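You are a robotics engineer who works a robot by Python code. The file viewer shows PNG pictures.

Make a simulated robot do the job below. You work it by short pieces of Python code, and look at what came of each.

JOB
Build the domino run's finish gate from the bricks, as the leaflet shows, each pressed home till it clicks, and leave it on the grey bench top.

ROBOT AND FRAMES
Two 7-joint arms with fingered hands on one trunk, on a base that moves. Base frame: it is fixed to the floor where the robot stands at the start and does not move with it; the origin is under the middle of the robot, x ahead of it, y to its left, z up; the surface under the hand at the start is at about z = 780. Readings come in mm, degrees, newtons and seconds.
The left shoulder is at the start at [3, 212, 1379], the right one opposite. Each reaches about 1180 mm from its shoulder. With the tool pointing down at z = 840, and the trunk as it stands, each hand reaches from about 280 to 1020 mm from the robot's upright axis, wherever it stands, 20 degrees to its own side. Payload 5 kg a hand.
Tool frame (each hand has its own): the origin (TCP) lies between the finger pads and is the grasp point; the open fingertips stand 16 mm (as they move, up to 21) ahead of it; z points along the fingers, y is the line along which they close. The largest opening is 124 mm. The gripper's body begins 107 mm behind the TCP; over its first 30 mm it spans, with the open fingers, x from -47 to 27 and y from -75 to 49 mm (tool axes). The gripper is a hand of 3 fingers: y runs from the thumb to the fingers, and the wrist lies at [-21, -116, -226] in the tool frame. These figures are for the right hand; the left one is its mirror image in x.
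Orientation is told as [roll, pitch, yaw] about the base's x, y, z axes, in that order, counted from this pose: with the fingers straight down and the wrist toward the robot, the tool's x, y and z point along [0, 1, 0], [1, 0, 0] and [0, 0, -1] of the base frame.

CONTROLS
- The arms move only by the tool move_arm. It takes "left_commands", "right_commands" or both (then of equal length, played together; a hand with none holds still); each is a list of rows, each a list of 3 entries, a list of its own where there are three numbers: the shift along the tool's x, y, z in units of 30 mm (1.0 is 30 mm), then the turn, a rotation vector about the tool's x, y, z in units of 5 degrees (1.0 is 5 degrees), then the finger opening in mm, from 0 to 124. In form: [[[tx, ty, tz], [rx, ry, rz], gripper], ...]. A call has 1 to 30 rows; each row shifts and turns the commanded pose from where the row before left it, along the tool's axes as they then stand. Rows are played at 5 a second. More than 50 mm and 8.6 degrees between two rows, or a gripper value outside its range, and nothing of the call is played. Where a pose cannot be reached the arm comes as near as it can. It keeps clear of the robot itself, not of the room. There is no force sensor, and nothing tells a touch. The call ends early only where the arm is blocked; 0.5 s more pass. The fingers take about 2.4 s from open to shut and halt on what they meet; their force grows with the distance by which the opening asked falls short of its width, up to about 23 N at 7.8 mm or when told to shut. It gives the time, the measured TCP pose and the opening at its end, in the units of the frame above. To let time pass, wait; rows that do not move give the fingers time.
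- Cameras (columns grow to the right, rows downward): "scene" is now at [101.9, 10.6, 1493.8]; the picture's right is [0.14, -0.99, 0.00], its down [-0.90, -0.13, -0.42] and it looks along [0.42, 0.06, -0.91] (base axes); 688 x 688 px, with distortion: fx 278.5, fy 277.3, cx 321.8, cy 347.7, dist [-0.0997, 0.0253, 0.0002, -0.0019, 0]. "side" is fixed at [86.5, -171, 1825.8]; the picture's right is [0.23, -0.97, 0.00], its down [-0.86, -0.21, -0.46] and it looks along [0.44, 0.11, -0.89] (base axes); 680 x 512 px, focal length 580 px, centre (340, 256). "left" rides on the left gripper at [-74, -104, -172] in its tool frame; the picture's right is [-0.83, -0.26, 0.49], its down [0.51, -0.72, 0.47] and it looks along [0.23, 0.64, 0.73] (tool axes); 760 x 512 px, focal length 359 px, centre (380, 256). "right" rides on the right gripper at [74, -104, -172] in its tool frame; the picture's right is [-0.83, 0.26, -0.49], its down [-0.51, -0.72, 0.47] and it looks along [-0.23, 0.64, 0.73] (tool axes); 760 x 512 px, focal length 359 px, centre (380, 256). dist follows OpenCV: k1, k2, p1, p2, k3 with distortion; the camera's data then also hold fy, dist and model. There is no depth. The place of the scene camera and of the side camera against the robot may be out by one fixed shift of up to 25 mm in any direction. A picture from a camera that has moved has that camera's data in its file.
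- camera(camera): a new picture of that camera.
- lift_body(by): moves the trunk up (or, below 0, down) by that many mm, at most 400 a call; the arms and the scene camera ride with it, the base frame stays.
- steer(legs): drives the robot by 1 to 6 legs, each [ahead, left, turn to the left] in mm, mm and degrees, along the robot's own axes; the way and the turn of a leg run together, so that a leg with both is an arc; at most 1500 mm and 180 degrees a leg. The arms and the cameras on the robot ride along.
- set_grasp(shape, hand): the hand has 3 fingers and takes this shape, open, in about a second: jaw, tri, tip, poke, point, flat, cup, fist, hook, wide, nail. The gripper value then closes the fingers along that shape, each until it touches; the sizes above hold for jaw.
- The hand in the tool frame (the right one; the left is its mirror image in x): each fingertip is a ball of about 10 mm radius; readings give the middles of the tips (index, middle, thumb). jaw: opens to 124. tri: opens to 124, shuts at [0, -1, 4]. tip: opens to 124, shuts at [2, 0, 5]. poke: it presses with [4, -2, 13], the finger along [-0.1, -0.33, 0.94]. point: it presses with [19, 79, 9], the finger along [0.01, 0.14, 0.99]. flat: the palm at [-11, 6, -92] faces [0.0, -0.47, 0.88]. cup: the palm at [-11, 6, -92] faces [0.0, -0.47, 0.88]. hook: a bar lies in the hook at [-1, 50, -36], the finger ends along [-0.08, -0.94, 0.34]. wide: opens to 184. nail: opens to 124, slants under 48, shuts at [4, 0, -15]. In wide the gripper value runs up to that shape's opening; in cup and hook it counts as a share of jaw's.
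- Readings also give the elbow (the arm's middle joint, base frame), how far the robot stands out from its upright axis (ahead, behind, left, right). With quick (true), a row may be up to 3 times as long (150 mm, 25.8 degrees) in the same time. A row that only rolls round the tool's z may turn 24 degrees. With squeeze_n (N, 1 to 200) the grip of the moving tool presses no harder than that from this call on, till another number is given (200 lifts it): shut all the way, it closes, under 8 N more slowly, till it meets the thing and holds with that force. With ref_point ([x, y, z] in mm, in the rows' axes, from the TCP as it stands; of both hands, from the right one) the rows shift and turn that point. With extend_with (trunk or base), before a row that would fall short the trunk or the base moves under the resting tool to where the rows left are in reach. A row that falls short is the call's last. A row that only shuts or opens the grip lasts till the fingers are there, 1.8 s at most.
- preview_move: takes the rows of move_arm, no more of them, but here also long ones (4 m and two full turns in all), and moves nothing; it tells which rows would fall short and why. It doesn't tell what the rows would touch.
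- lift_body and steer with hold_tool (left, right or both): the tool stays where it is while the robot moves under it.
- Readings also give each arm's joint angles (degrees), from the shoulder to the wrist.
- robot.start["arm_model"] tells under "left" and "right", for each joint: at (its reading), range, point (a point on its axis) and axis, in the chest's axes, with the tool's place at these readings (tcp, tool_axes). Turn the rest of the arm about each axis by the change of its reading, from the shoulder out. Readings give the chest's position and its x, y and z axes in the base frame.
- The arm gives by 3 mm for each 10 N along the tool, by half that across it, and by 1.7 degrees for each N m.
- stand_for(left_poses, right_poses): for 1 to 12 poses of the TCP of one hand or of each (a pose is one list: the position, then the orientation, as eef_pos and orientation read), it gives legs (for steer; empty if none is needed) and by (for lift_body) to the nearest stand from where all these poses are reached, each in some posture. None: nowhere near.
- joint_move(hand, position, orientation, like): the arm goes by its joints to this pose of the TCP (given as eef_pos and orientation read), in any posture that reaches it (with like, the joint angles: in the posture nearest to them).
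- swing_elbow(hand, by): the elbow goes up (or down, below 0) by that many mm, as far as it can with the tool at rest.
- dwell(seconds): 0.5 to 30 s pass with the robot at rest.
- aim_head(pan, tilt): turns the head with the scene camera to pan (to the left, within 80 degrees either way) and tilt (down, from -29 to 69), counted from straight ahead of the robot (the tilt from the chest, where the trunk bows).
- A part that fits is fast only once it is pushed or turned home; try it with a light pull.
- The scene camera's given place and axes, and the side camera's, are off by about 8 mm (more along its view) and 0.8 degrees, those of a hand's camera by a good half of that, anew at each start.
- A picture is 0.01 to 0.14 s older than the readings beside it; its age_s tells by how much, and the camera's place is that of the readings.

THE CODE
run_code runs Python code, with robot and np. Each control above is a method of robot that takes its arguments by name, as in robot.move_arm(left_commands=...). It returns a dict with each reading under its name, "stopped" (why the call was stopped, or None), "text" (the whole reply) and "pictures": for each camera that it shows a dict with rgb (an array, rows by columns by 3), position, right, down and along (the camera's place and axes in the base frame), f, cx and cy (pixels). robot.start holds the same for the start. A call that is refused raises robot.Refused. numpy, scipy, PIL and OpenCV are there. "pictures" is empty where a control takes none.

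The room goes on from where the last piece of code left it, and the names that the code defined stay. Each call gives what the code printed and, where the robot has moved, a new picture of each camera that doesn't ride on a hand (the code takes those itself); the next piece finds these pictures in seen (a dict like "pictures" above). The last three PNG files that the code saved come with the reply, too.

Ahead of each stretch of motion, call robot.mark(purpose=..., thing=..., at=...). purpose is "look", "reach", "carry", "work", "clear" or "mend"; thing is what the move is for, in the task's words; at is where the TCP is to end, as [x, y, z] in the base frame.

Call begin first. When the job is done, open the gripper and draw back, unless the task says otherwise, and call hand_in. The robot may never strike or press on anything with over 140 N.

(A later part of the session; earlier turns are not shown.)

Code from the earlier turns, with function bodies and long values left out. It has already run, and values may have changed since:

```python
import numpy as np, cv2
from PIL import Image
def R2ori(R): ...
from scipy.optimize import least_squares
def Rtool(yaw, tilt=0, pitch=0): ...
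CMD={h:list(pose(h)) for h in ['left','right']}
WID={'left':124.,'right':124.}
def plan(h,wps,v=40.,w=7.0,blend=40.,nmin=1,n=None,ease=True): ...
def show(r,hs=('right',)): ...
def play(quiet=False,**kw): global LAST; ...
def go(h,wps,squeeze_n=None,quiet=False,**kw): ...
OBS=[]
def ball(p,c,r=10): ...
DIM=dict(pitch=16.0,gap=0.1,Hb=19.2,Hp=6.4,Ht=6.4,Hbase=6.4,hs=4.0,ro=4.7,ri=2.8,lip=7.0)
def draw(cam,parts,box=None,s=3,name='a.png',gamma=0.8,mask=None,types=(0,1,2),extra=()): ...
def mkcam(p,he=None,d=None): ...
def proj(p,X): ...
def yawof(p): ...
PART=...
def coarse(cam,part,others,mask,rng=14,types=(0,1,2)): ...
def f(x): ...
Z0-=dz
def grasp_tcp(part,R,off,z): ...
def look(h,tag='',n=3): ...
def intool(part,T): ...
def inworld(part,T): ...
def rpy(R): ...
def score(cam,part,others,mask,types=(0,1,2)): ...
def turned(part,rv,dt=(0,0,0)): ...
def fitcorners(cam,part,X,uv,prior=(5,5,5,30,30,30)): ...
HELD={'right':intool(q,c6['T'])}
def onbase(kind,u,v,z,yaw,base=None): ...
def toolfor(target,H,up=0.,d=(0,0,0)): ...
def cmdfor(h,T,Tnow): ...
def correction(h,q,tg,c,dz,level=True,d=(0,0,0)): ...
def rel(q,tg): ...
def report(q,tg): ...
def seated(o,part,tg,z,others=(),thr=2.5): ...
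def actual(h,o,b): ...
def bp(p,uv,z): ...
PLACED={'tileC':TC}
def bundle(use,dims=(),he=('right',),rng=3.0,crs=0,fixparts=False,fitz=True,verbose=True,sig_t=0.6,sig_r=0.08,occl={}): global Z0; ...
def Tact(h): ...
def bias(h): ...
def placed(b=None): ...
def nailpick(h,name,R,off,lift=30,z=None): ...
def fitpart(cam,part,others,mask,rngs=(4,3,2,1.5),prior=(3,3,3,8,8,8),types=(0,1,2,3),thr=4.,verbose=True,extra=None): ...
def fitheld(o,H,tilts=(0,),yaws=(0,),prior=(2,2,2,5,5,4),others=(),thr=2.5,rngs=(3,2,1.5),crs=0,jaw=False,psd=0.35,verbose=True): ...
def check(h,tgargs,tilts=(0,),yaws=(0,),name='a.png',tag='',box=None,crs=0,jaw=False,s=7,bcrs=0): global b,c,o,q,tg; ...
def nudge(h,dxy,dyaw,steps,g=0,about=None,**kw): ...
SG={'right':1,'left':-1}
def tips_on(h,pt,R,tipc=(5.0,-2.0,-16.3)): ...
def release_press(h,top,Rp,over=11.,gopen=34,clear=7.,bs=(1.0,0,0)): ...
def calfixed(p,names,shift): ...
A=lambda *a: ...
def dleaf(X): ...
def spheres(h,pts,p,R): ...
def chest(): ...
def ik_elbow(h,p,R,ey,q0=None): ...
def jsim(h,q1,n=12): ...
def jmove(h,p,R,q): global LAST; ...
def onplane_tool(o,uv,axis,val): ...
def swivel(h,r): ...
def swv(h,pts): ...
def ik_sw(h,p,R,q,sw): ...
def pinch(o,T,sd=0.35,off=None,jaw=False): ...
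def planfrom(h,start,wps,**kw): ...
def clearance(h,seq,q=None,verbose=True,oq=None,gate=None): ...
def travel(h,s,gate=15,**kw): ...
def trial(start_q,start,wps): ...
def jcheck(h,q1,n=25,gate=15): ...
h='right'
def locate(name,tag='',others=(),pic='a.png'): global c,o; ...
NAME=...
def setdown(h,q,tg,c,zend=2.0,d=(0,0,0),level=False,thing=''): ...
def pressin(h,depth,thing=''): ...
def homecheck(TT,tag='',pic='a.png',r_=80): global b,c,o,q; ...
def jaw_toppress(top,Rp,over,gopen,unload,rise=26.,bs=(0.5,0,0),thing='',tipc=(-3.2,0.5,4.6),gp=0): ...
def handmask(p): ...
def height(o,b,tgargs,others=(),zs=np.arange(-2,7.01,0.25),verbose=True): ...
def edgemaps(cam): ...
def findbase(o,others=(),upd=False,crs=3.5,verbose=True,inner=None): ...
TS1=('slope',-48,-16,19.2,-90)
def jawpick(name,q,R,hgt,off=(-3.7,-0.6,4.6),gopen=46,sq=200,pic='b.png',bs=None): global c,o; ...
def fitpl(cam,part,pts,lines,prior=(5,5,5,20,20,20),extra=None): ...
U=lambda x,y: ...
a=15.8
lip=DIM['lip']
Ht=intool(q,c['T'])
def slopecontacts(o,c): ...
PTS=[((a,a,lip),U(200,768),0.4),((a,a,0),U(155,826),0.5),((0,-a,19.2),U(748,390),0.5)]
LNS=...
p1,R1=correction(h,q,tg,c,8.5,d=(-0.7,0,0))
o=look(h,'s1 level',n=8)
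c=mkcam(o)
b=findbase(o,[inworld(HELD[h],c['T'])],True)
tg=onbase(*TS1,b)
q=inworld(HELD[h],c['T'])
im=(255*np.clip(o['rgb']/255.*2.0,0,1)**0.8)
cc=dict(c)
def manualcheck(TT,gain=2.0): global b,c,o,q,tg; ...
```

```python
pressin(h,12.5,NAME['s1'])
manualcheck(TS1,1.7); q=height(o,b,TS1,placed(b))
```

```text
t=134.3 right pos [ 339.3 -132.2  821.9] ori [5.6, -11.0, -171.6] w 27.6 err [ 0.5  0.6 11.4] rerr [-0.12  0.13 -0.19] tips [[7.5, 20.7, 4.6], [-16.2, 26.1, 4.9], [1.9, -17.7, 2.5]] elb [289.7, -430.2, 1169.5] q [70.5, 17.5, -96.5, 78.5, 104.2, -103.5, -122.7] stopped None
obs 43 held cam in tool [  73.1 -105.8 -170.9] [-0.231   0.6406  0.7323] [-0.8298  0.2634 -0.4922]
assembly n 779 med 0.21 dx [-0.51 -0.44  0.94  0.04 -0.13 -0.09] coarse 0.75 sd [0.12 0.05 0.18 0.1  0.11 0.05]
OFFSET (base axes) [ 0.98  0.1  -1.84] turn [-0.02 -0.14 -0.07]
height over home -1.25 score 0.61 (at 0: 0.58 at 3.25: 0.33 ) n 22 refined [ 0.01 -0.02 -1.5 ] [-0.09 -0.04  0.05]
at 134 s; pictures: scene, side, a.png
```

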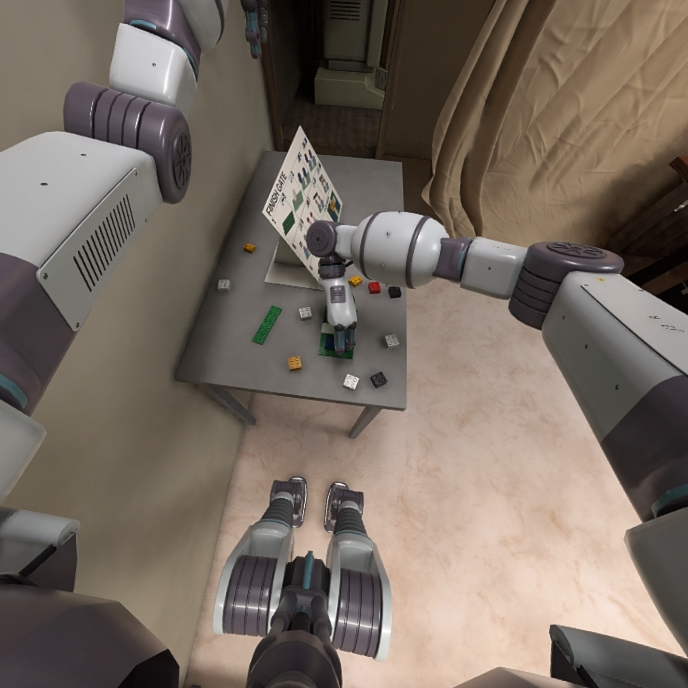

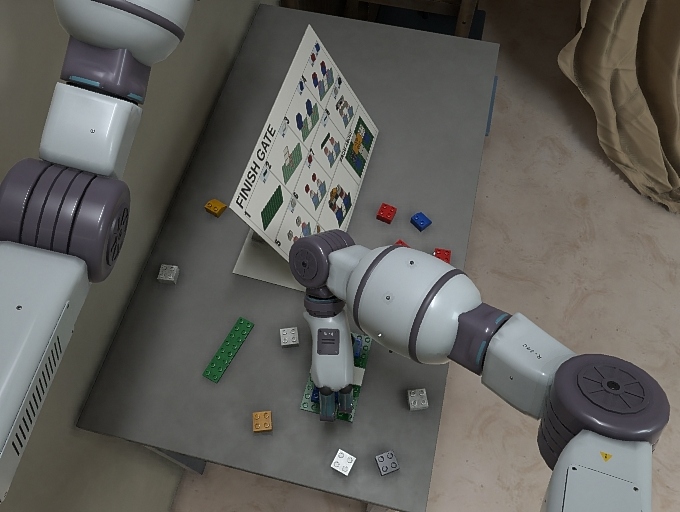

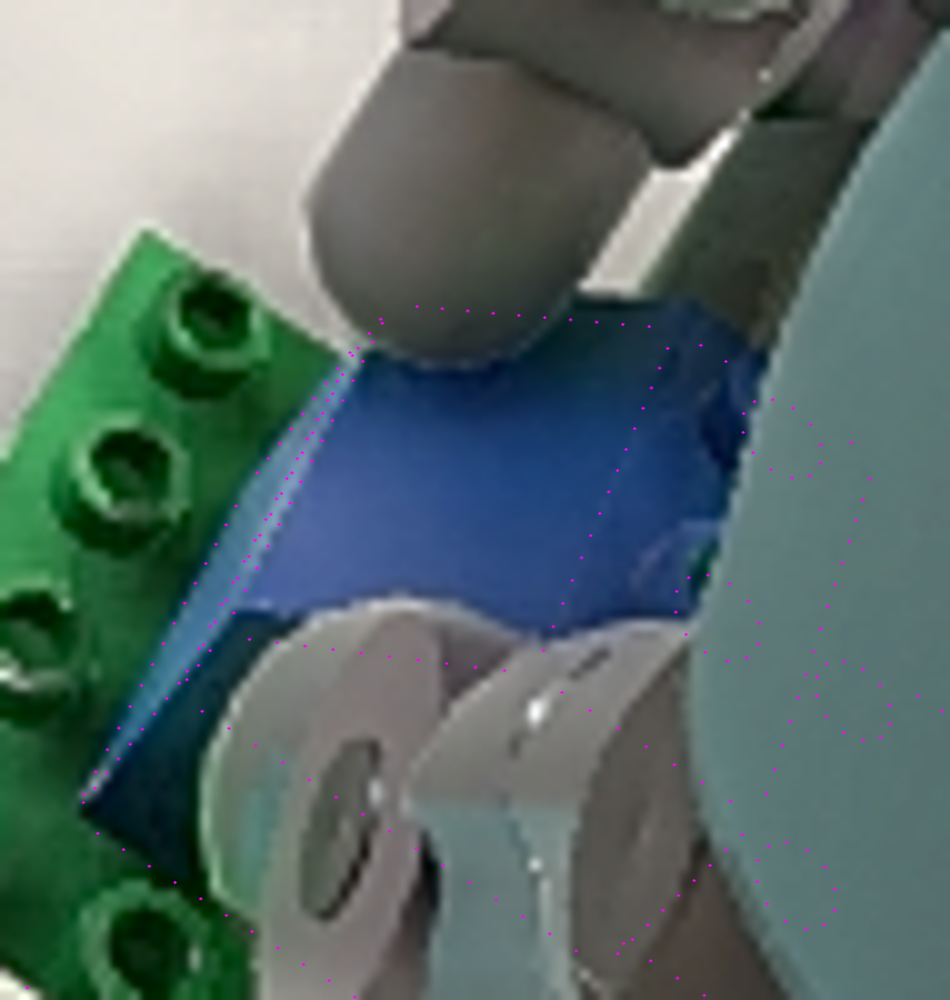

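```python
p0,R1=CMD[h]; robot.mark(purpose='work',thing='blue slope: light pull',at=(p0+[0,0,14]).tolist())
play(right=[(p0+[0,0,d],R1,0) for d in (4,8,11,13,14.5)])
o=look(h,'pull',n=6); c=mkcam(o)
ims=[cv2.resize((255*np.clip(x['rgb']/255.*1.5,0,1)**0.8).astype(np.uint8)[230:470,280:450],None,fx=4,fy=4,interpolation=cv2.INTER_CUBIC) for x in (OBS[43],o)]
Image.fromarray(np.hstack(ims)).save('a.png'); print(c['T'][0]-mkcam(OBS[43])['T'][0])
```

```text
t=136.5 right pos [ 338.6 -133.7  826.4] ori [5.7, -10.7, -171.7] w 26.2 err [-0.2 -0.9  1.4] rerr [-0.18 -0.18 -0.27] tips [[7.5, 20.7, 4.6], [-16.2, 26.1, 4.9], [2.1, -18.6, 2.4]] elb [290.8, -437.0, 1168.4] q [70.7, 18.0, -96.0, 79.8, 104.2, -103.4, -121.6] stopped None
obs 44 pull cam in tool [  72.2 -106.1 -172.6] [-0.2314  0.643   0.7301] [-0.8288  0.2627 -0.494 ]
[-0.62915796 -0.89462726  5.36910728]
at 137 s; pictures: scene, side, a.png
```

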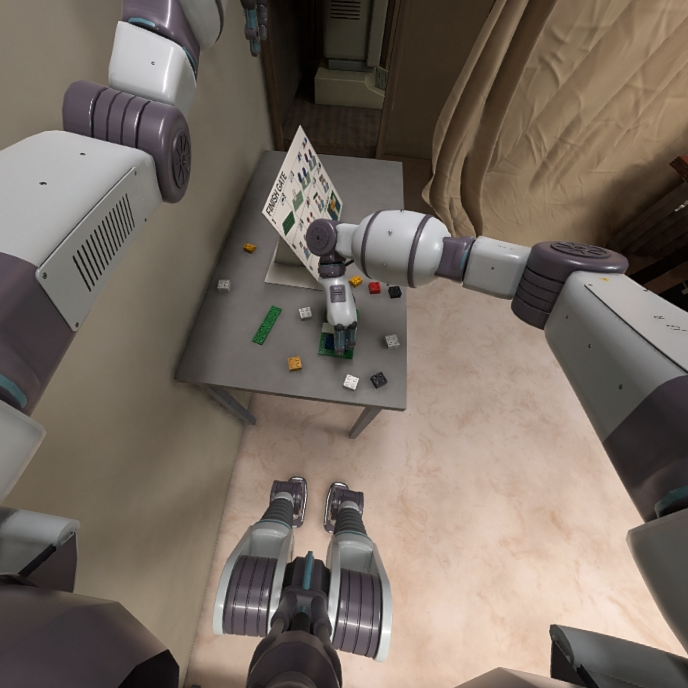

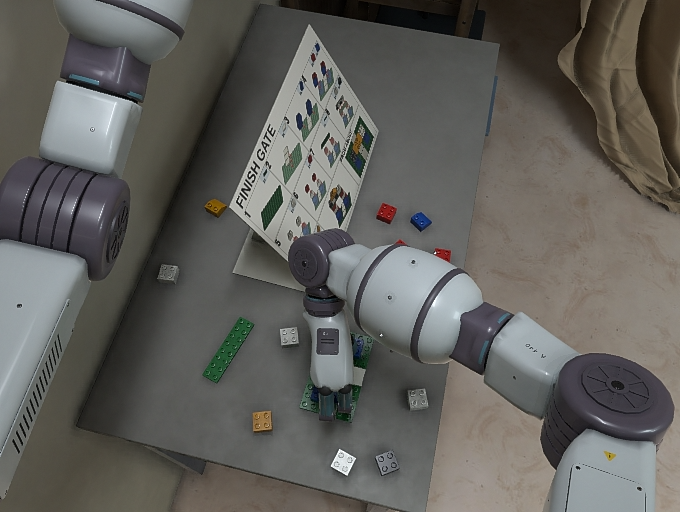

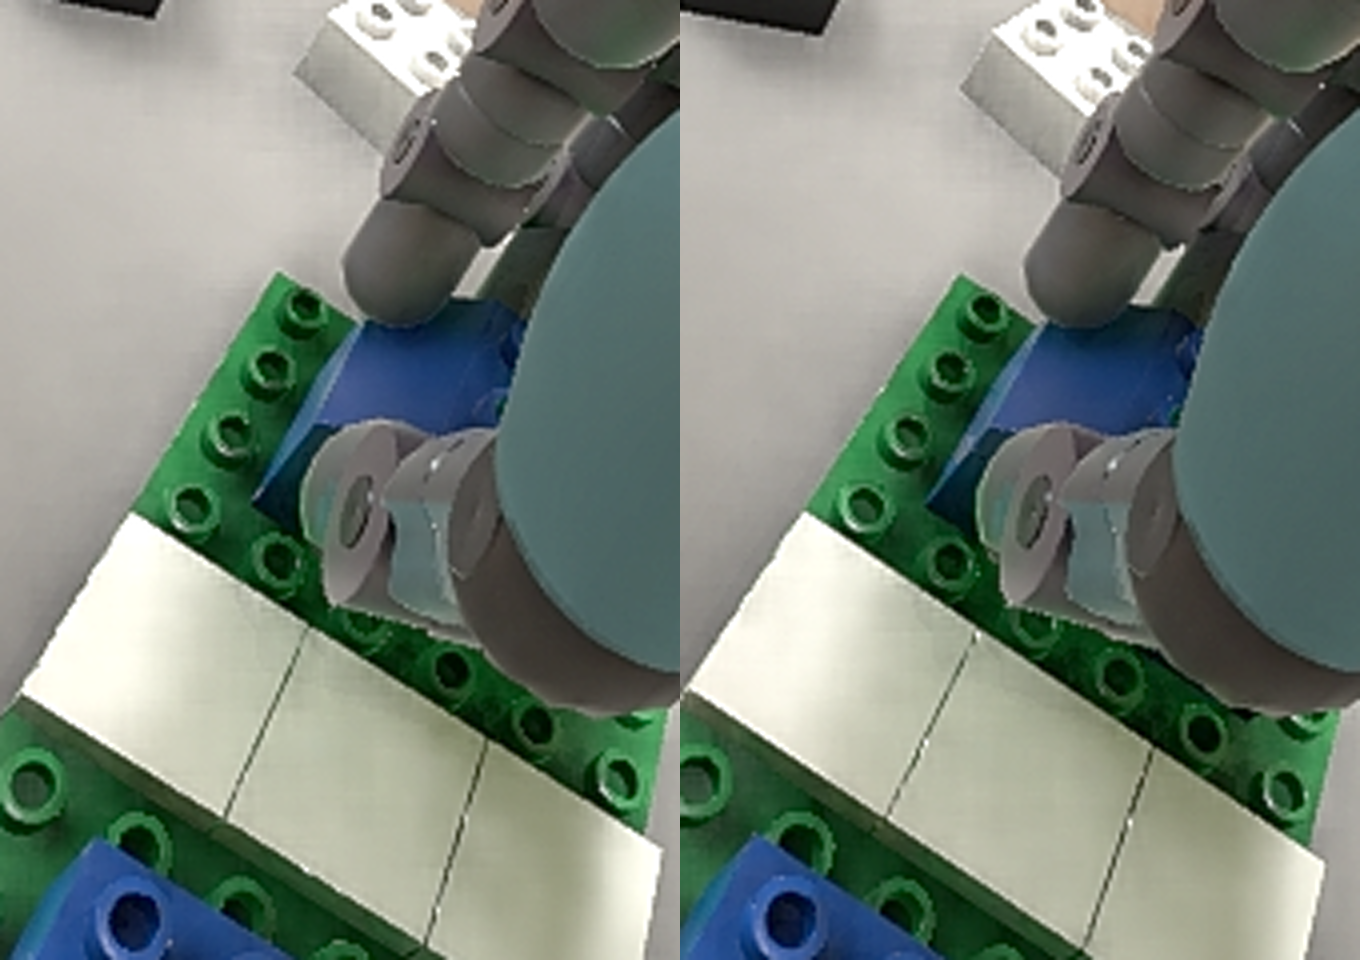

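```python
PLACED['s1']=TS1
p0,R1=CMD[h]; robot.mark(purpose='clear',thing=NAME['s1'],at=(p0+[0,0,45]).tolist())
play(right=[(p0-[0,0,2.5],R1,0),(p0-[0,0,5],R1,0),(p0-[0,0,5],R1,46)],quiet=True)
s=plan(h,[(p0+[0,0,35],None,46),(p0+[25,-15,65],Rtool(165),70)],v=25,blend=15); travel(h,s)
Rg=Rtool(yawof(PART['s2'])+90)
robot.mark(purpose='reach',thing=NAME['s2'],at=np.r_[PART['s2']['t'][:2],797].tolist())
LAST=robot.set_grasp(shape='tip',hand='right'); WID[h]=124.; show(LAST)
o=look(h,'after s1'); c=mkcam(o); b=findbase(o,[],True,crs=6)
del PLACED['s1']; q=height(o,b,TS1,placed(b)); PLACED['s1']=TS1
u=proj(c,b['t']); _=draw(c,[b]+placed(b),(u[0]-150,u[1]-150,u[0]+170,u[1]+110),3.5,'a.png',mask=o['mask'])
```

```text
right 7 rows, ik True {'wall': (334, 'wrist', 0), 'leaf': (96, 'wrist', 0), 'other': (247, 'wrist', 1)} end q [  72.   31.  -88.   94.  104.  -89. -104.] elbow [ 265. -535. 1201.] swivel 83
t=140.3 right pos [ 364.3 -147.1  891.6] ori [0.4, -0.1, 164.8] w 67.6 err [0.5 0.7 1.6] rerr [-0.36  0.2  -0.2 ] tips [[8.2, 44.1, 5.4], [-14.5, 45.1, 5.1], [-0.9, -46.9, 2.5]] elb [270.1, -534.1, 1211.4] q [74.1, 30.4, -90.9, 93.6, 105.9, -87.2, -103.8] stopped None
t=141.2 right pos [ 364.2 -147.6  891.5] ori [0.3, 0.0, 164.9] w 119.6 err [0.4 0.2 1.5] rerr [-0.29  0.08 -0.1 ] tips [[0.3, 71.1, 2.8], [-12.7, -3.2, -51.6], [-0.4, -71.9, 1.4]] elb [270.0, -536.2, 1213.7] q [74.1, 30.6, -90.9, 93.8, 105.8, -87.1, -104.0] stopped None
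obs 45 after s1 cam in tool [  74.1 -104.3 -171. ] [-0.2344  0.6392  0.7325] [-0.8288  0.2623 -0.4941]
assembly n 1132 med 0.23 dx [-0.91 -1.26  0.61  0.04 -0.05 -2.1 ] coarse 0.53 sd [0.11 0.12 0.28 0.12 0.11 0.07]
height over home 0.25 score 0.66 (at 0: 0.65 at 3.25: 0.33 ) n 142 refined [ 0.01  0.   -0.02] [-0.02 -0.21 -0.11]
at 141 s; pictures: scene, side, a.png
```

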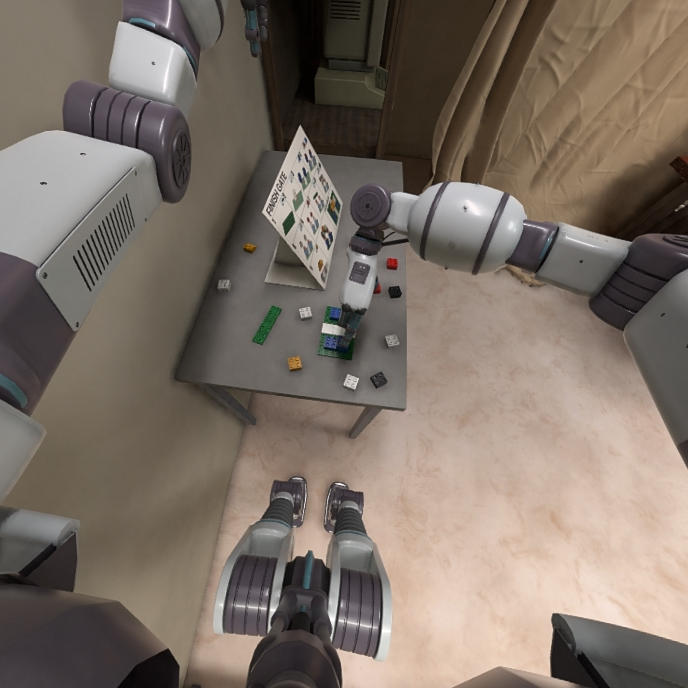

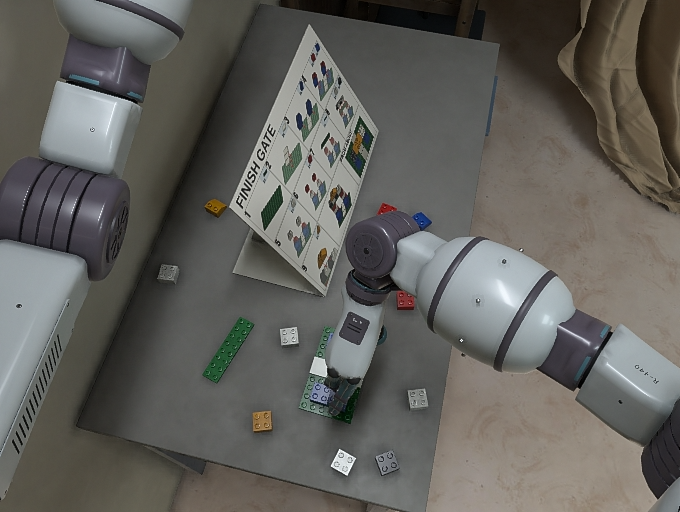

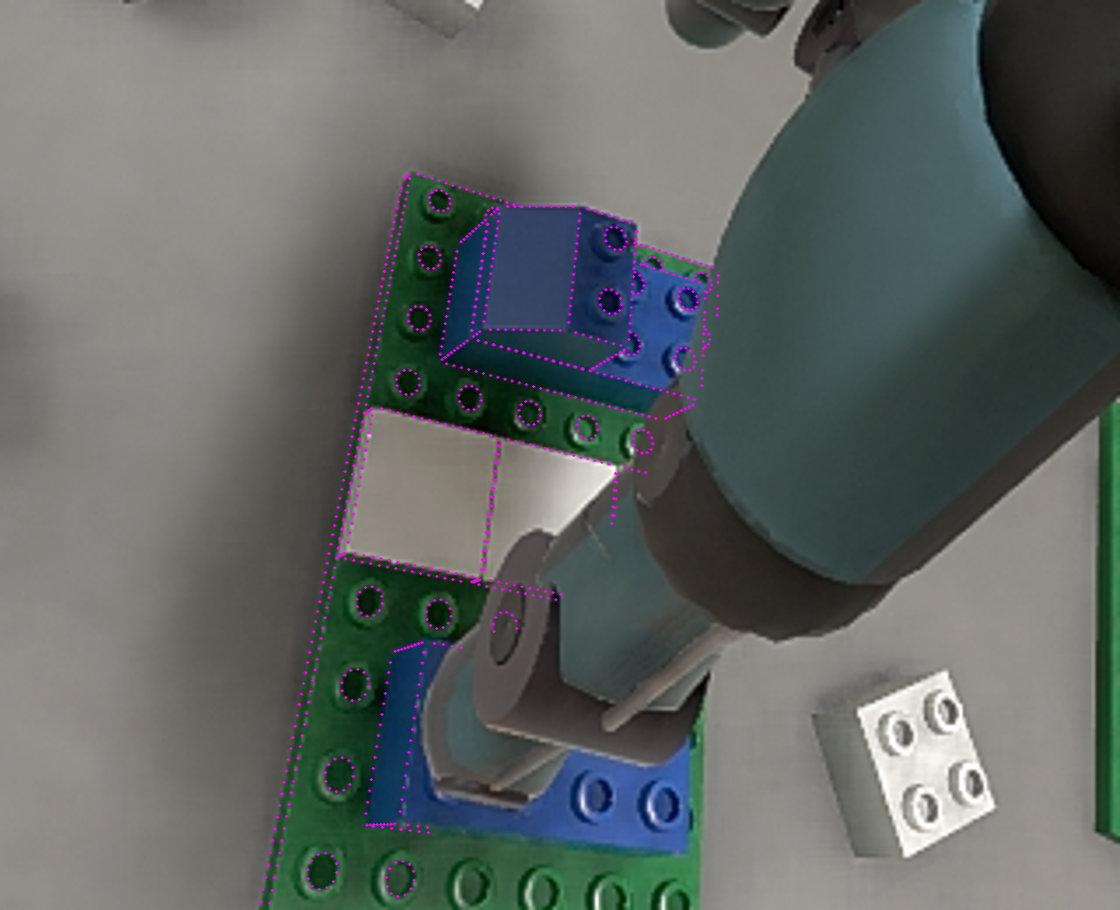

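```python
pg=grasp_tcp(PART['s2'],Rg,(-1,-0.5,4.0),Z0+13)
travel(h,plan(h,[(pg+[-40,0,80],Rg,46),(pg+[0,0,42],Rg,46)],v=40,w=8,blend=30))
qq=locate('s2',pic='b.png')
```

```text
right 17 rows, ik True {'wall': (413, 'fing', 4), 'leaf': (114, 'fing', 16), 'other': (290, 'wrist', 0)} end q [ 73.  23. -84.  50.  99. -42. -40.] elbow [ 291. -476. 1199.] swivel 84
t=145.8 right pos [ 729.8 -206.1  837.8] ori [-0.3, 0.1, 54.0] w 43.6 err [ 0.2 -0.5 -0.2] rerr [-0.26 -0.18 -0.24] tips [[0.1, 33.2, 4.8], [-13.6, -4.2, -55.9], [0.1, -33.4, 3.1]] elb [289.6, -479.8, 1200.5] q [73.2, 23.2, -84.5, 50.1, 98.6, -41.6, -39.0] stopped None
obs 46 hover s2 cam in tool [  72.5 -103.3 -173.1] [-0.2304  0.6397  0.7333] [-0.8311  0.2629 -0.4903]
fit slope n 146 med 0.14 dx [ 0.03 -0.02  0.05  0.05 -0.07 -0.19] sd [0.26 0.12 0.45 0.14 0.13 0.29]
s2 [ 730.2 -206.6  779.1] -35.9 was [ 730.2 -206.6  779. ] -35.8 bias [ 0.9 -0.8  0.3]
at 146 s; pictures: scene, side, b.png
```

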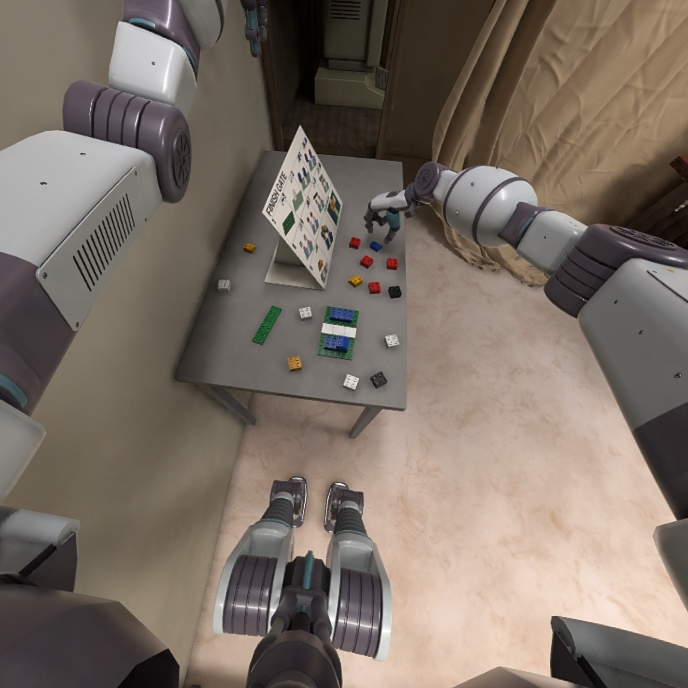

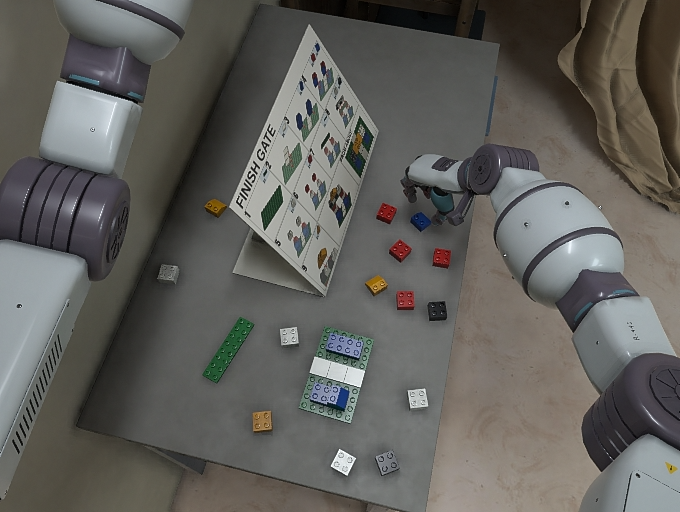

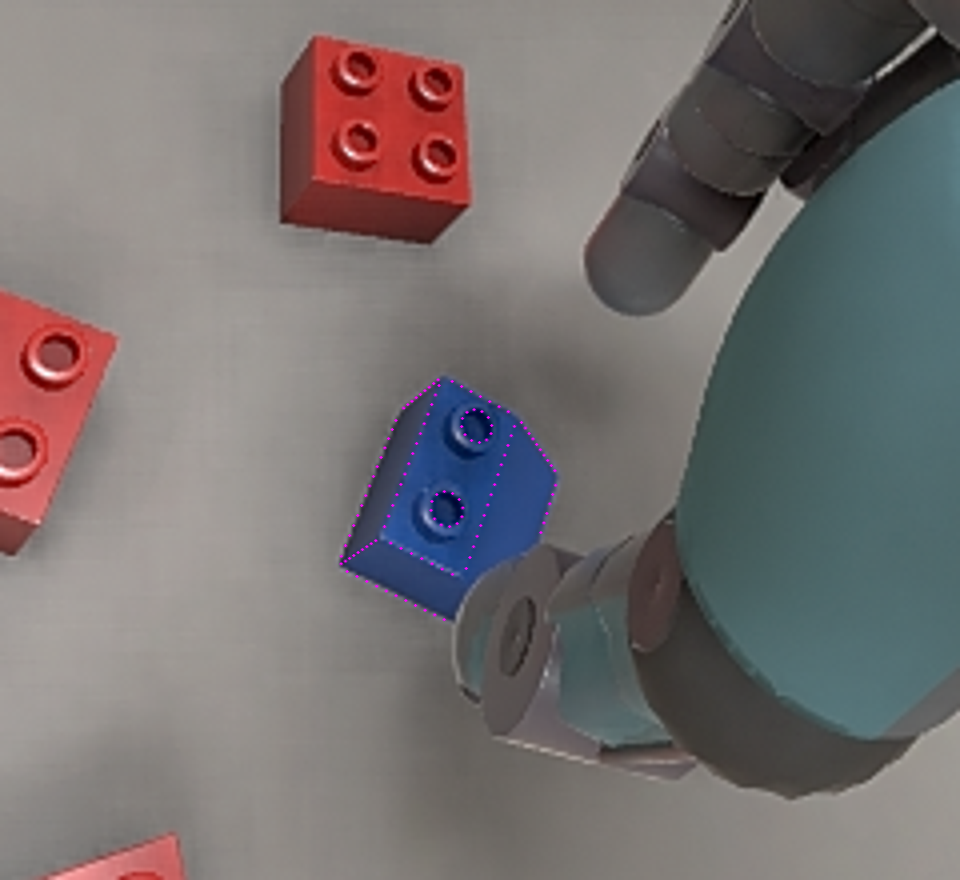

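```python
def pick(name,q,R,hgt,off=(0.2,-0.3,4.0),gopen=46,sq=200,pic='b.png',bs=None):
    global o,c
    h='right'; bs=0.4*bias(h)+0.6*np.array([1.2,0.2,0]) if bs is None else np.array(bs); pt=0.5*(q['t']+PART[name]['t']); off=np.array(off,float)
    pg=np.r_[pt[:2],Z0+hgt]-R@off-np.array([bs[0],bs[1],0.5])
    robot.mark(purpose='reach',thing=NAME[name],at=pg.tolist())
    go(h,[(pg+(CMD[h][0]-pg)*[0,0,0.5],R,gopen),(pg,R,gopen)],v=14,blend=8,quiet=True)
    o=look(h,'at '+name); c=mkcam(o); T=c['T']; q=dict(PART[name]); s_=coarse(c,q,[],o['mask'],4)
    if s_ is not None: q['t']=bp(c,proj(c,q['t'])+s_,q['t'][2])
    q=fitpart(c,q,[],o['mask'],prior=(3,3,0.6,.15,.15,2),rngs=(2.5,2,1.5))
    e=q['t']+[0,0,hgt]-(T[0]+T[1]@off); print('grasp error',e.round(1),'in tool',(T[1].T@e).round(1))
    if np.abs(e).max()>4: draw(c,[q],(280,220,480,440),4,'a.png',mask=o['mask']); raise RuntimeError('look first')
    e=np.where(np.abs(e)>0.7,e,0); pg=pg+e
    play(right=[(pg,R,gopen-8),(pg,R,0)],squeeze_n=sq)
    Hn=intool(q,(T[0]+e,T[1])); tp=np.array(LAST['right_fingertips']); j=np.argmax(np.abs(Hn['R'][1])); n=Hn['R'][:,j]*np.sign(Hn['R'][1,j])
    mid=0.5*(tp[0]+tp[2]); Hn['t']=Hn['t']+n*((mid-Hn['t'])@n+0.2); HELD[h]=Hn; print('held',Hn['t'].round(1))
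    if pic: draw(c,[q],(290,230,470,430),4,pic,mask=o['mask'])
    return pg
Rg=Rtool(yawof(qq)+90); pg=pick('s2',qq,Rg,13,off=(-2.2,-0.3,4.0))
TS2=('slope',48,-16,19.2,-90)
pc,Rc=toolfor(onbase(*TS2),HELD[h],up=12); pc-=[1.5,0.3,0.5]
robot.mark(purpose='carry',thing=NAME['s2'],at=pc.tolist())
travel(h,plan(h,[(pg+[0,0,60],None,0),(pc+[25,-8,42],Rc,0),(pc+[0,0,22],Rc,0),(pc,Rc,0)],v=36,blend=25))
check(h,TS2,tilts=(-8,-4,0,4,8),yaws=(-3,0,3),crs=4,bcrs=4)
```

```text
obs 47 at s2 cam in tool [  72.9 -102.5 -172.1] [-0.2318  0.6388  0.7336] [-0.8314  0.2615 -0.4904]
fit slope n 145 med 0.17 dx [ 0.34  0.05 -0.22  0.02 -0.04 -0.28] sd [0.3  0.14 0.41 0.14 0.13 0.23]
grasp error [-0.4  1.5 -0.9] in tool [1.2 1.  0.9]
t=148.2 right pos [ 728.6 -204.6  795.9] ori [-0.3, 0.1, 54.0] w 33.4 err [ 1.1 -1.2  1.3] rerr [-0.26 -0.18 -0.05] tips [[1.4, 23.1, 4.0], [-12.3, -3.9, -65.2], [-0.6, -23.4, 1.5]] elb [288.4, -455.7, 1175.7] q [70.0, 20.2, -82.2, 44.4, 99.3, -40.7, -44.2] stopped None
held [-1.8  0.1 17. ]
right 13 rows, ik True {'wall': (338, 'cam', 12), 'leaf': (98, 'tip', 12), 'other': (232, 'cam', 10)} end q [ 63.  35. -93. 113.  18. -79.  91.] elbow [ 216. -569. 1150.] swivel 80
t=151.4 right pos [ 426.3 -130.8  833.7] ori [-0.4, 0.0, -3.0] w 32.2 err [-0.2 -0.4  0.6] rerr [-0.23 -0.14 -0.18] tips [[1.4, 23.1, 4.0], [-12.5, -2.4, -70.2], [2.1, -23.5, 1.3]] elb [199.8, -569.1, 1126.2] q [59.2, 35.1, -88.4, 112.9, 16.7, -80.7, 87.4] stopped None
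obs 48  cam in tool [  75.  -102.2 -172.3] [-0.2305  0.6396  0.7332] [-0.8307  0.263  -0.4906]
 start (-4, 3) score 0.983 in tool [-0.3 -0.1 15. ] rpy [ -1.26   0.12 -93.45] pinch 0.15
 start (0, 3) score 0.983 in tool [-0.3 -0.1 15. ] rpy [ -1.24   0.14 -93.45] pinch 0.15
 start (4, 3) score 0.983 in tool [-0.3 -0.1 15. ] rpy [ -1.23   0.15 -93.46] pinch 0.17
 start (0, -3) score 0.982 in tool [-0.3 -0.2 14.9] rpy [ -1.28   0.13 -93.43] pinch 0.12
fit slope n 90 med 0.08 dx [ 0.01 -0.   -0.01  0.01 -0.    0.01] sd [0.29 0.19 0.43 0.28 0.41 0.27]
assembly n 1248 med 0.25 dx [ 0.48  0.21  0.85  0.18 -0.07  0.06] coarse 0.81 sd [0.06 0.05 0.16 0.09 0.08 0.04]
OFFSET (base axes) [-1.46  1.03 13.33] turn [ 0.01  1.31 -0.67]
at 151 s; pictures: scene, side, b.png, a.png
```

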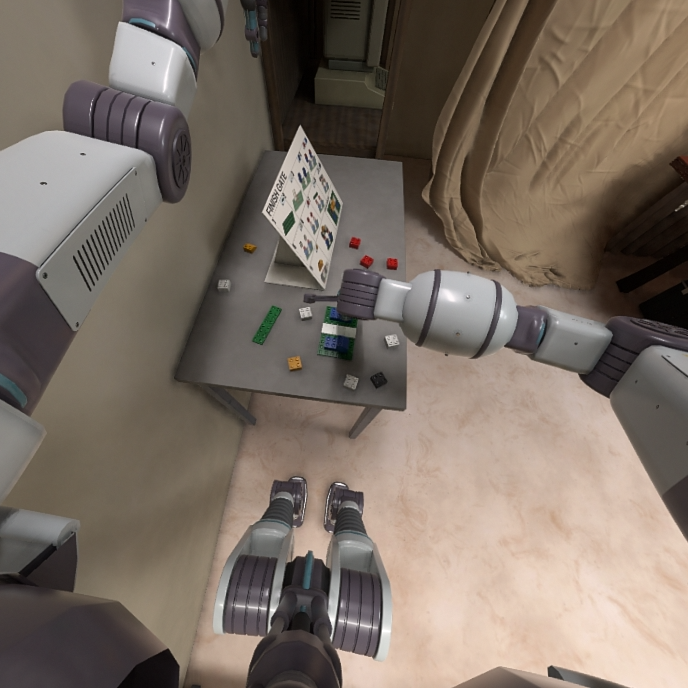

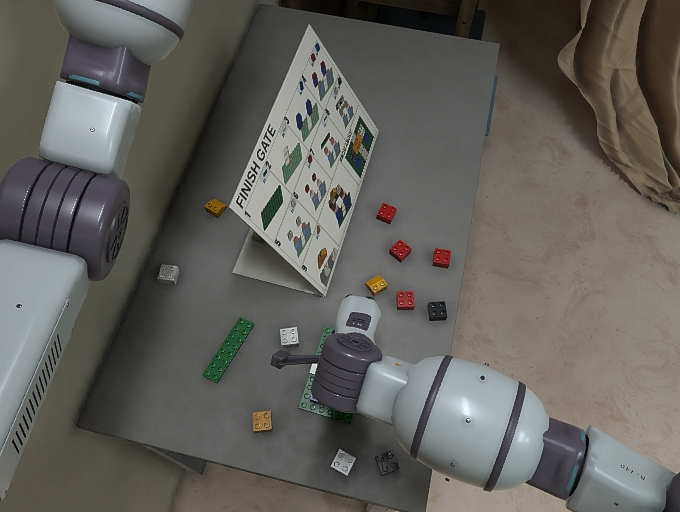

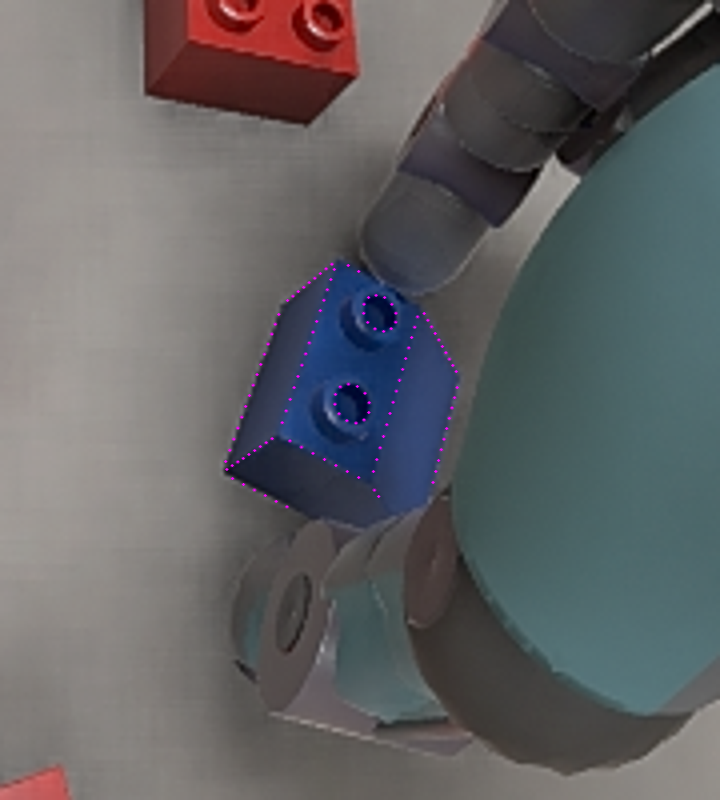

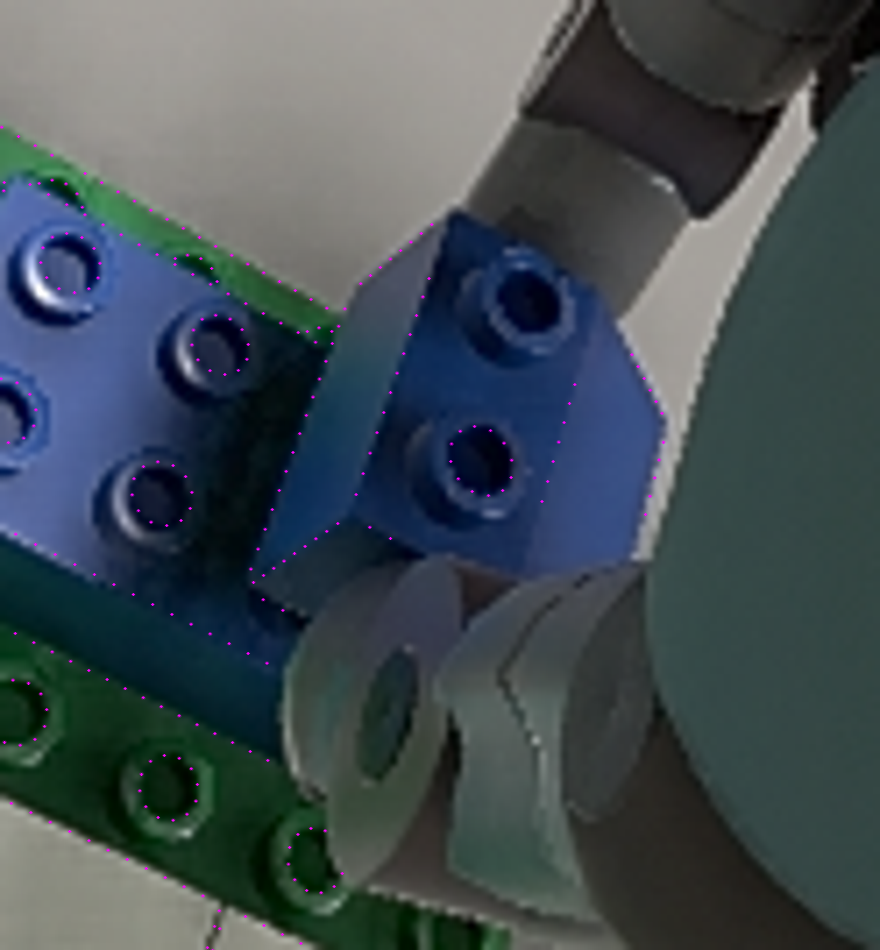

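```python
def handmask(p,held=False):
    m=np.zeros((512,760),np.uint8)
    poly=np.array([(760,225),(690,195),(585,176),(510,146),(475,150),(452,172),(428,190),(415,225),(440,255),(424,285),(412,320),(404,360),(408,400),(430,440),(470,452),(540,365),(590,425),(690,480),(725,512),(760,512)],float)
    if p['hand']=='left': poly[:,0]=759-poly[:,0]
    cv2.fillPoly(m,[poly.astype(np.int32)],1)
    c=mkcam(p); t,R=c['T']; tp=p['tips']; nail=tp[2][2]<-8
    def hull(*bs):
        pts=np.vstack([ball(c,t+R@np.array(x,float),r_) for x,r_ in bs]); cv2.fillPoly(m,[cv2.convexHull(pts.round().astype(np.int32))],1)
    kn=tp[2]+([0,-27,-10] if nail else [0,-11,-27])
    hull((tp[2],12.5),(kn,16)); hull((kn,16),((2*SG[p['hand']],-52,-70),16))
    for f_ in tp[:2]:
        if f_[2]<-30: continue
        k=f_+([0,20,-12] if nail else [0,12,-22])
        if not held: hull((f_,11.2),(k,13))
        hull((k,13 if not held else 9),((f_[0],50,-75),14))
    return m>0
def check(h,tgargs,tilts=(0,),yaws=(0,),name='a.png',tag='',box=None,crs=0,jaw=False,s=7,bcrs=3.5,tall=True):
    global b,q,c,o,tg
    o=look(h,tag,n=4); m0=o['mask']; o['mask']=handmask(o,held=tall)
    Hn,q,c=fitheld(o,HELD[h],tilts=tilts,yaws=yaws,crs=crs,rngs=(3,2,1.5),jaw=jaw,verbose=False); print('held',Hn['t'].round(1),'score',round(score(c,q,[],o['mask']),2))
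    o['mask2']=o['mask']; o['mask']=m0
    b=findbase(o,[q],True,crs=bcrs)
    tg=onbase(*tgargs,b); report(q,tg); HELD[h]=Hn
    if box is None:
        u=proj(c,q['t']); r_=70 if q['kind'] in('tile','b22','slope') else 130; box=(u[0]-r_-15,u[1]-r_-5,u[0]+r_-15,u[1]+r_+5); s=840/(2*r_)
    draw(c,[b,q]+placed(b),box,s,name,mask=o['mask2'],gamma=0.7)
def onstuds(z=3.5):
    c=mkcam(o); r_=q['t']-c['position']; t=q['t']+r_*((tg['t'][2]+z-q['t'][2])/r_[2]); e=t-tg['t']; print('along the ray at',z,':',e.round(2)); return e
def heldheight(TT):
    global o,b,q,c
    o=look('right','pressed',n=4); c=mkcam(o); b=findbase(o,[onbase(*TT)],True); m0=o['mask']; o['mask']=handmask(o,held=True); q=height(o,b,TT,placed(b))
    u=proj(c,q['t']); draw(c,[b,onbase(*TT,b)]+placed(b),(u[0]-85,u[1]-75,u[0]+55,u[1]+75),6,'b.png',mask=o['mask'],gamma=0.7); o['mask']=m0
    return (q['t']-onbase(*TT,b)['t'])[2]
def seat_press(TT,name,depth=13.0,tol=0.55):
    check(h,TT); e=onstuds()
    if np.abs(e[:2]).max()>tol or abs(rpy(q['R']@tg['R'].T)[2])>1.2 or (q['t']-tg['t'])[2]>5.2: print('NOT SEATED'); return False
    pressin(h,depth,NAME[name]); heldheight(TT); return True
setdown(h,q,tg,c,1.8,d=(-0.9,0.3,0),thing=NAME['s2'])
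seat_press(TS2,'s2')
```

```text
t=152.9 right pos [ 426.2 -130.7  823.7] ori [-0.3, 0.1, -2.5] w 32.5 err [-0.8  0.4  2.1] rerr [-0.12 -0.04 -0.36] tips [[1.4, 23.1, 4.0], [-12.5, -2.4, -70.2], [2.1, -23.5, 1.3]] elb [199.0, -568.3, 1124.9] q [58.6, 35.0, -88.6, 112.0, 16.0, -79.5, 87.0] stopped None
obs 49  cam in tool [  73.6 -102.2 -172.9] [-0.2338  0.6414  0.7307] [-0.8284  0.2618 -0.4949]
held [-0.6 -0.2 14.5] score 1.03
assembly n 1222 med 0.29 dx [-0.05 -0.38  0.29  0.17  0.01 -0.07] coarse 0.82 sd [0.06 0.05 0.15 0.09 0.08 0.04]
OFFSET (base axes) [-1.58  0.45  4.87] turn [-0.98  1.12 -0.45]
along the ray at 3.5 : [-0.84 -0.13  3.5 ]
NOT SEATED
at 153 s; pictures: scene, side, a.png
```

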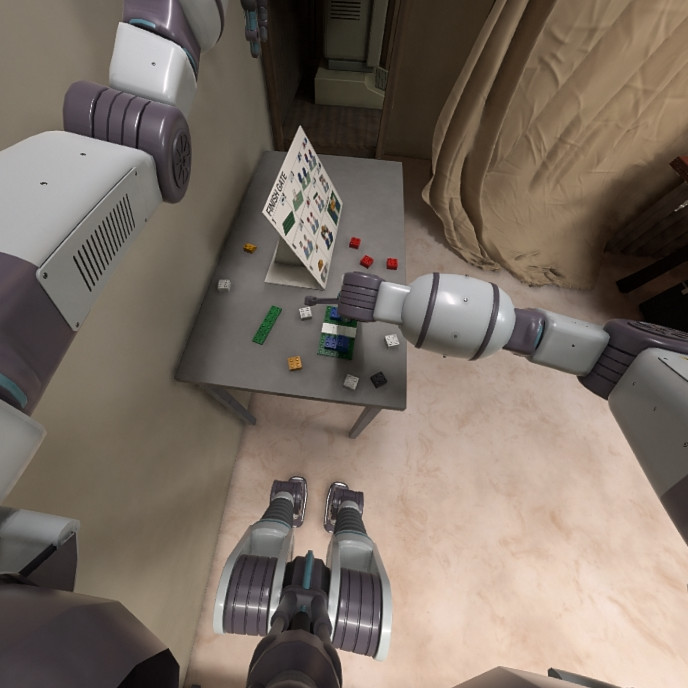

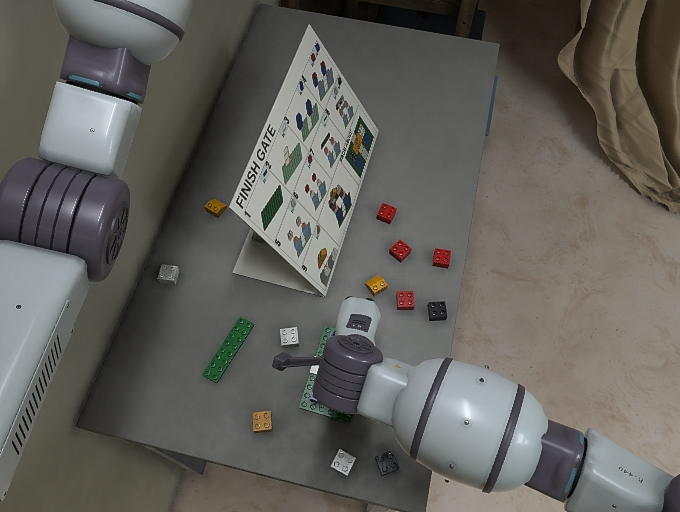

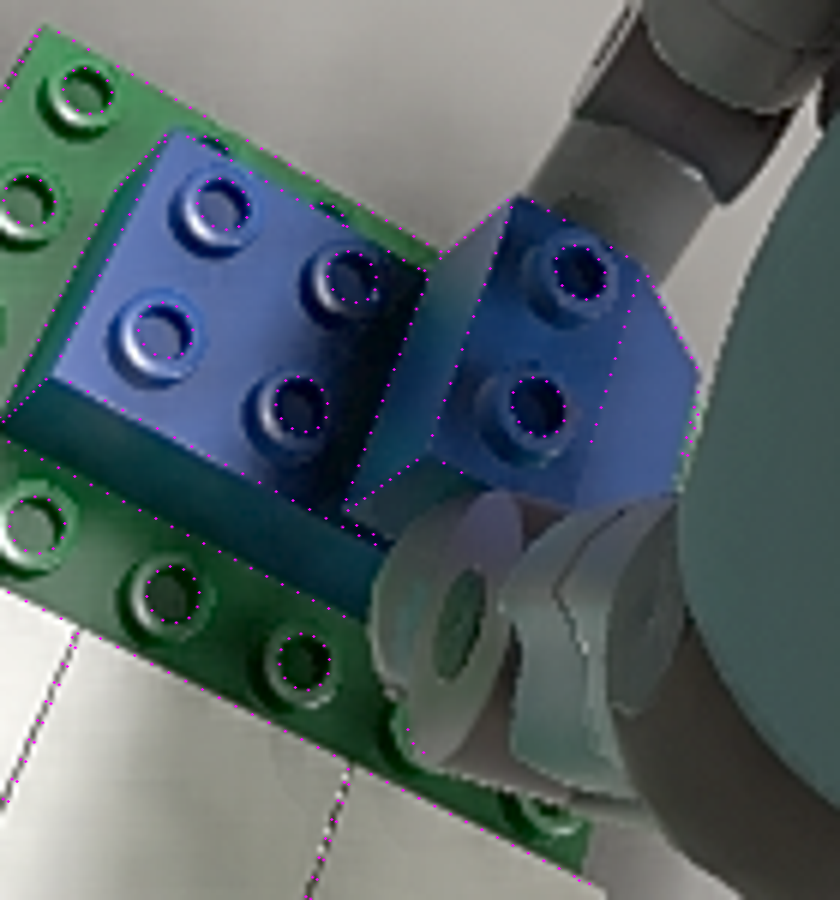

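```python
def slide(TT,name):
    e=onstuds(4.1); robot.mark(purpose='work',thing=NAME[name]+': seat it on its studs',at=(CMD[h][0]-np.r_[e[:2],0]).tolist())
    nudge(h,-e[:2],-rpy(q['R']@tg['R'].T)[2],(-1.5,-1.2,-0.4,0.3),about=q['t'])
slide(TS2,'s2'); seat_press(TS2,'s2')
```

```text
along the ray at 4.1 : [-1.16  0.12  4.1 ]
t=153.9 right pos [ 430.  -131.4  823.7] ori [-0.3, -0.1, -1.9] w 31.9 err [ 1.8 -0.2  2.4] rerr [-0.13 -0.24 -0.21] tips [[2.1, 22.0, 3.9], [-12.5, -2.4, -70.2], [2.1, -23.5, 1.3]] elb [199.6, -567.1, 1127.0] q [58.7, 35.2, -88.5, 111.8, 16.1, -78.8, 86.5] stopped None
obs 50  cam in tool [  73.7 -103.2 -172.6] [-0.2321  0.6399  0.7326] [-0.8303  0.262  -0.4918]
held [-0.3 -0.6 14.4] score 1.05
assembly n 1223 med 0.27 dx [ 2.9  -0.54 -0.01  0.17 -0.04  0.23] coarse 0.83 sd [0.06 0.05 0.15 0.09 0.08 0.04]
OFFSET (base axes) [-1.67  0.58  4.99] turn [-0.83  0.93 -0.3 ]
along the ray at 3.5 : [-0.85 -0.04  3.5 ]
NOT SEATED
at 154 s; pictures: scene, side, a.png
```

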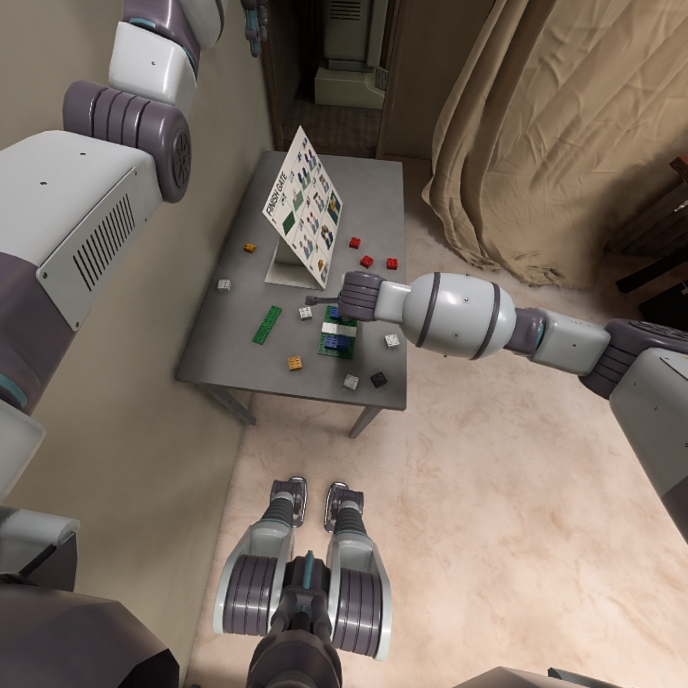

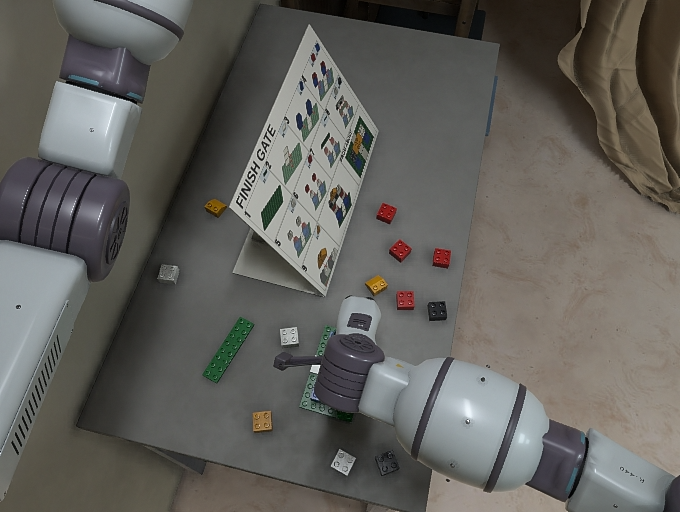

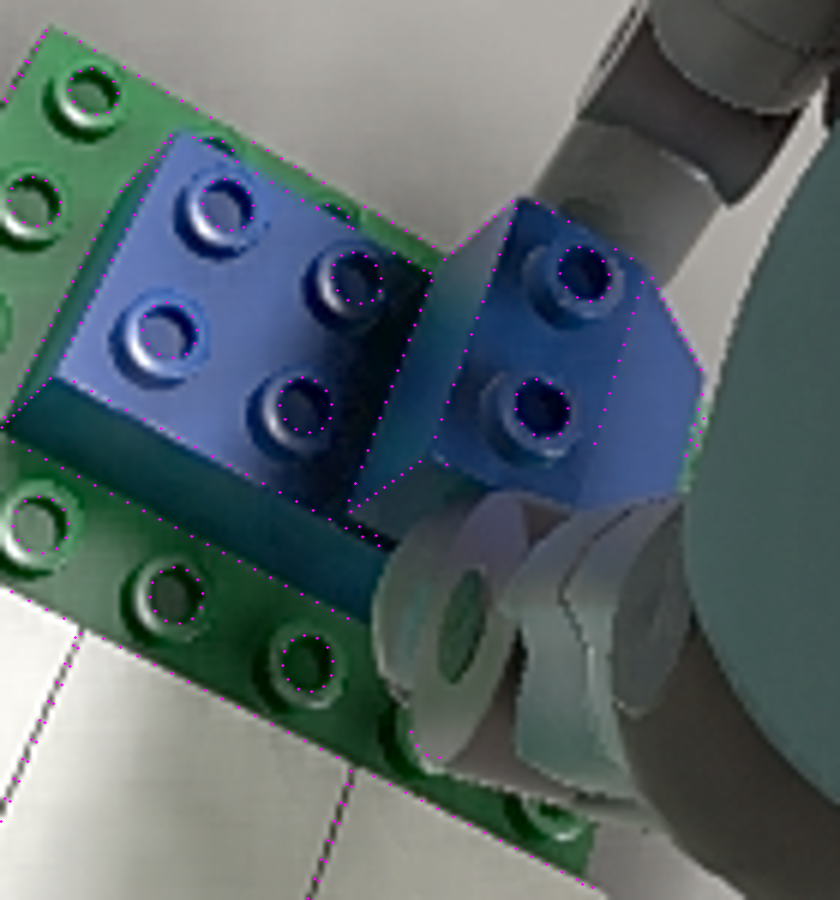

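```python
pressin(h,13,NAME['s2']); heldheight(TS2)
```

```text
t=155.4 right pos [ 428.5 -129.9  818.6] ori [-0.1, -0.2, -2.1] w 32.8 err [ 0.3  1.3 10.3] rerr [ 0.07 -0.35 -0.41] tips [[2.1, 22.0, 3.9], [-12.5, -2.4, -70.2], [0.6, -22.7, 2.2]] elb [197.6, -563.8, 1121.7] q [58.0, 34.9, -88.5, 111.1, 15.3, -78.3, 86.7] stopped None
obs 51 pressed cam in tool [  73.7 -101.8 -171. ] [-0.2323  0.6396  0.7327] [-0.8292  0.2635 -0.4929]
assembly n 1197 med 0.25 dx [-1.61  0.73  0.55  0.23  0.09  0.02] coarse 0.83 sd [0.06 0.05 0.14 0.09 0.08 0.04]
height over home 0.25 score 0.64 (at 0: 0.63 at 3.25: 0.3 ) n 113 refined [-0.04  0.    0.08] [ 0.34 -0.03  0.14]
at 155 s; pictures: scene, side, b.png
```

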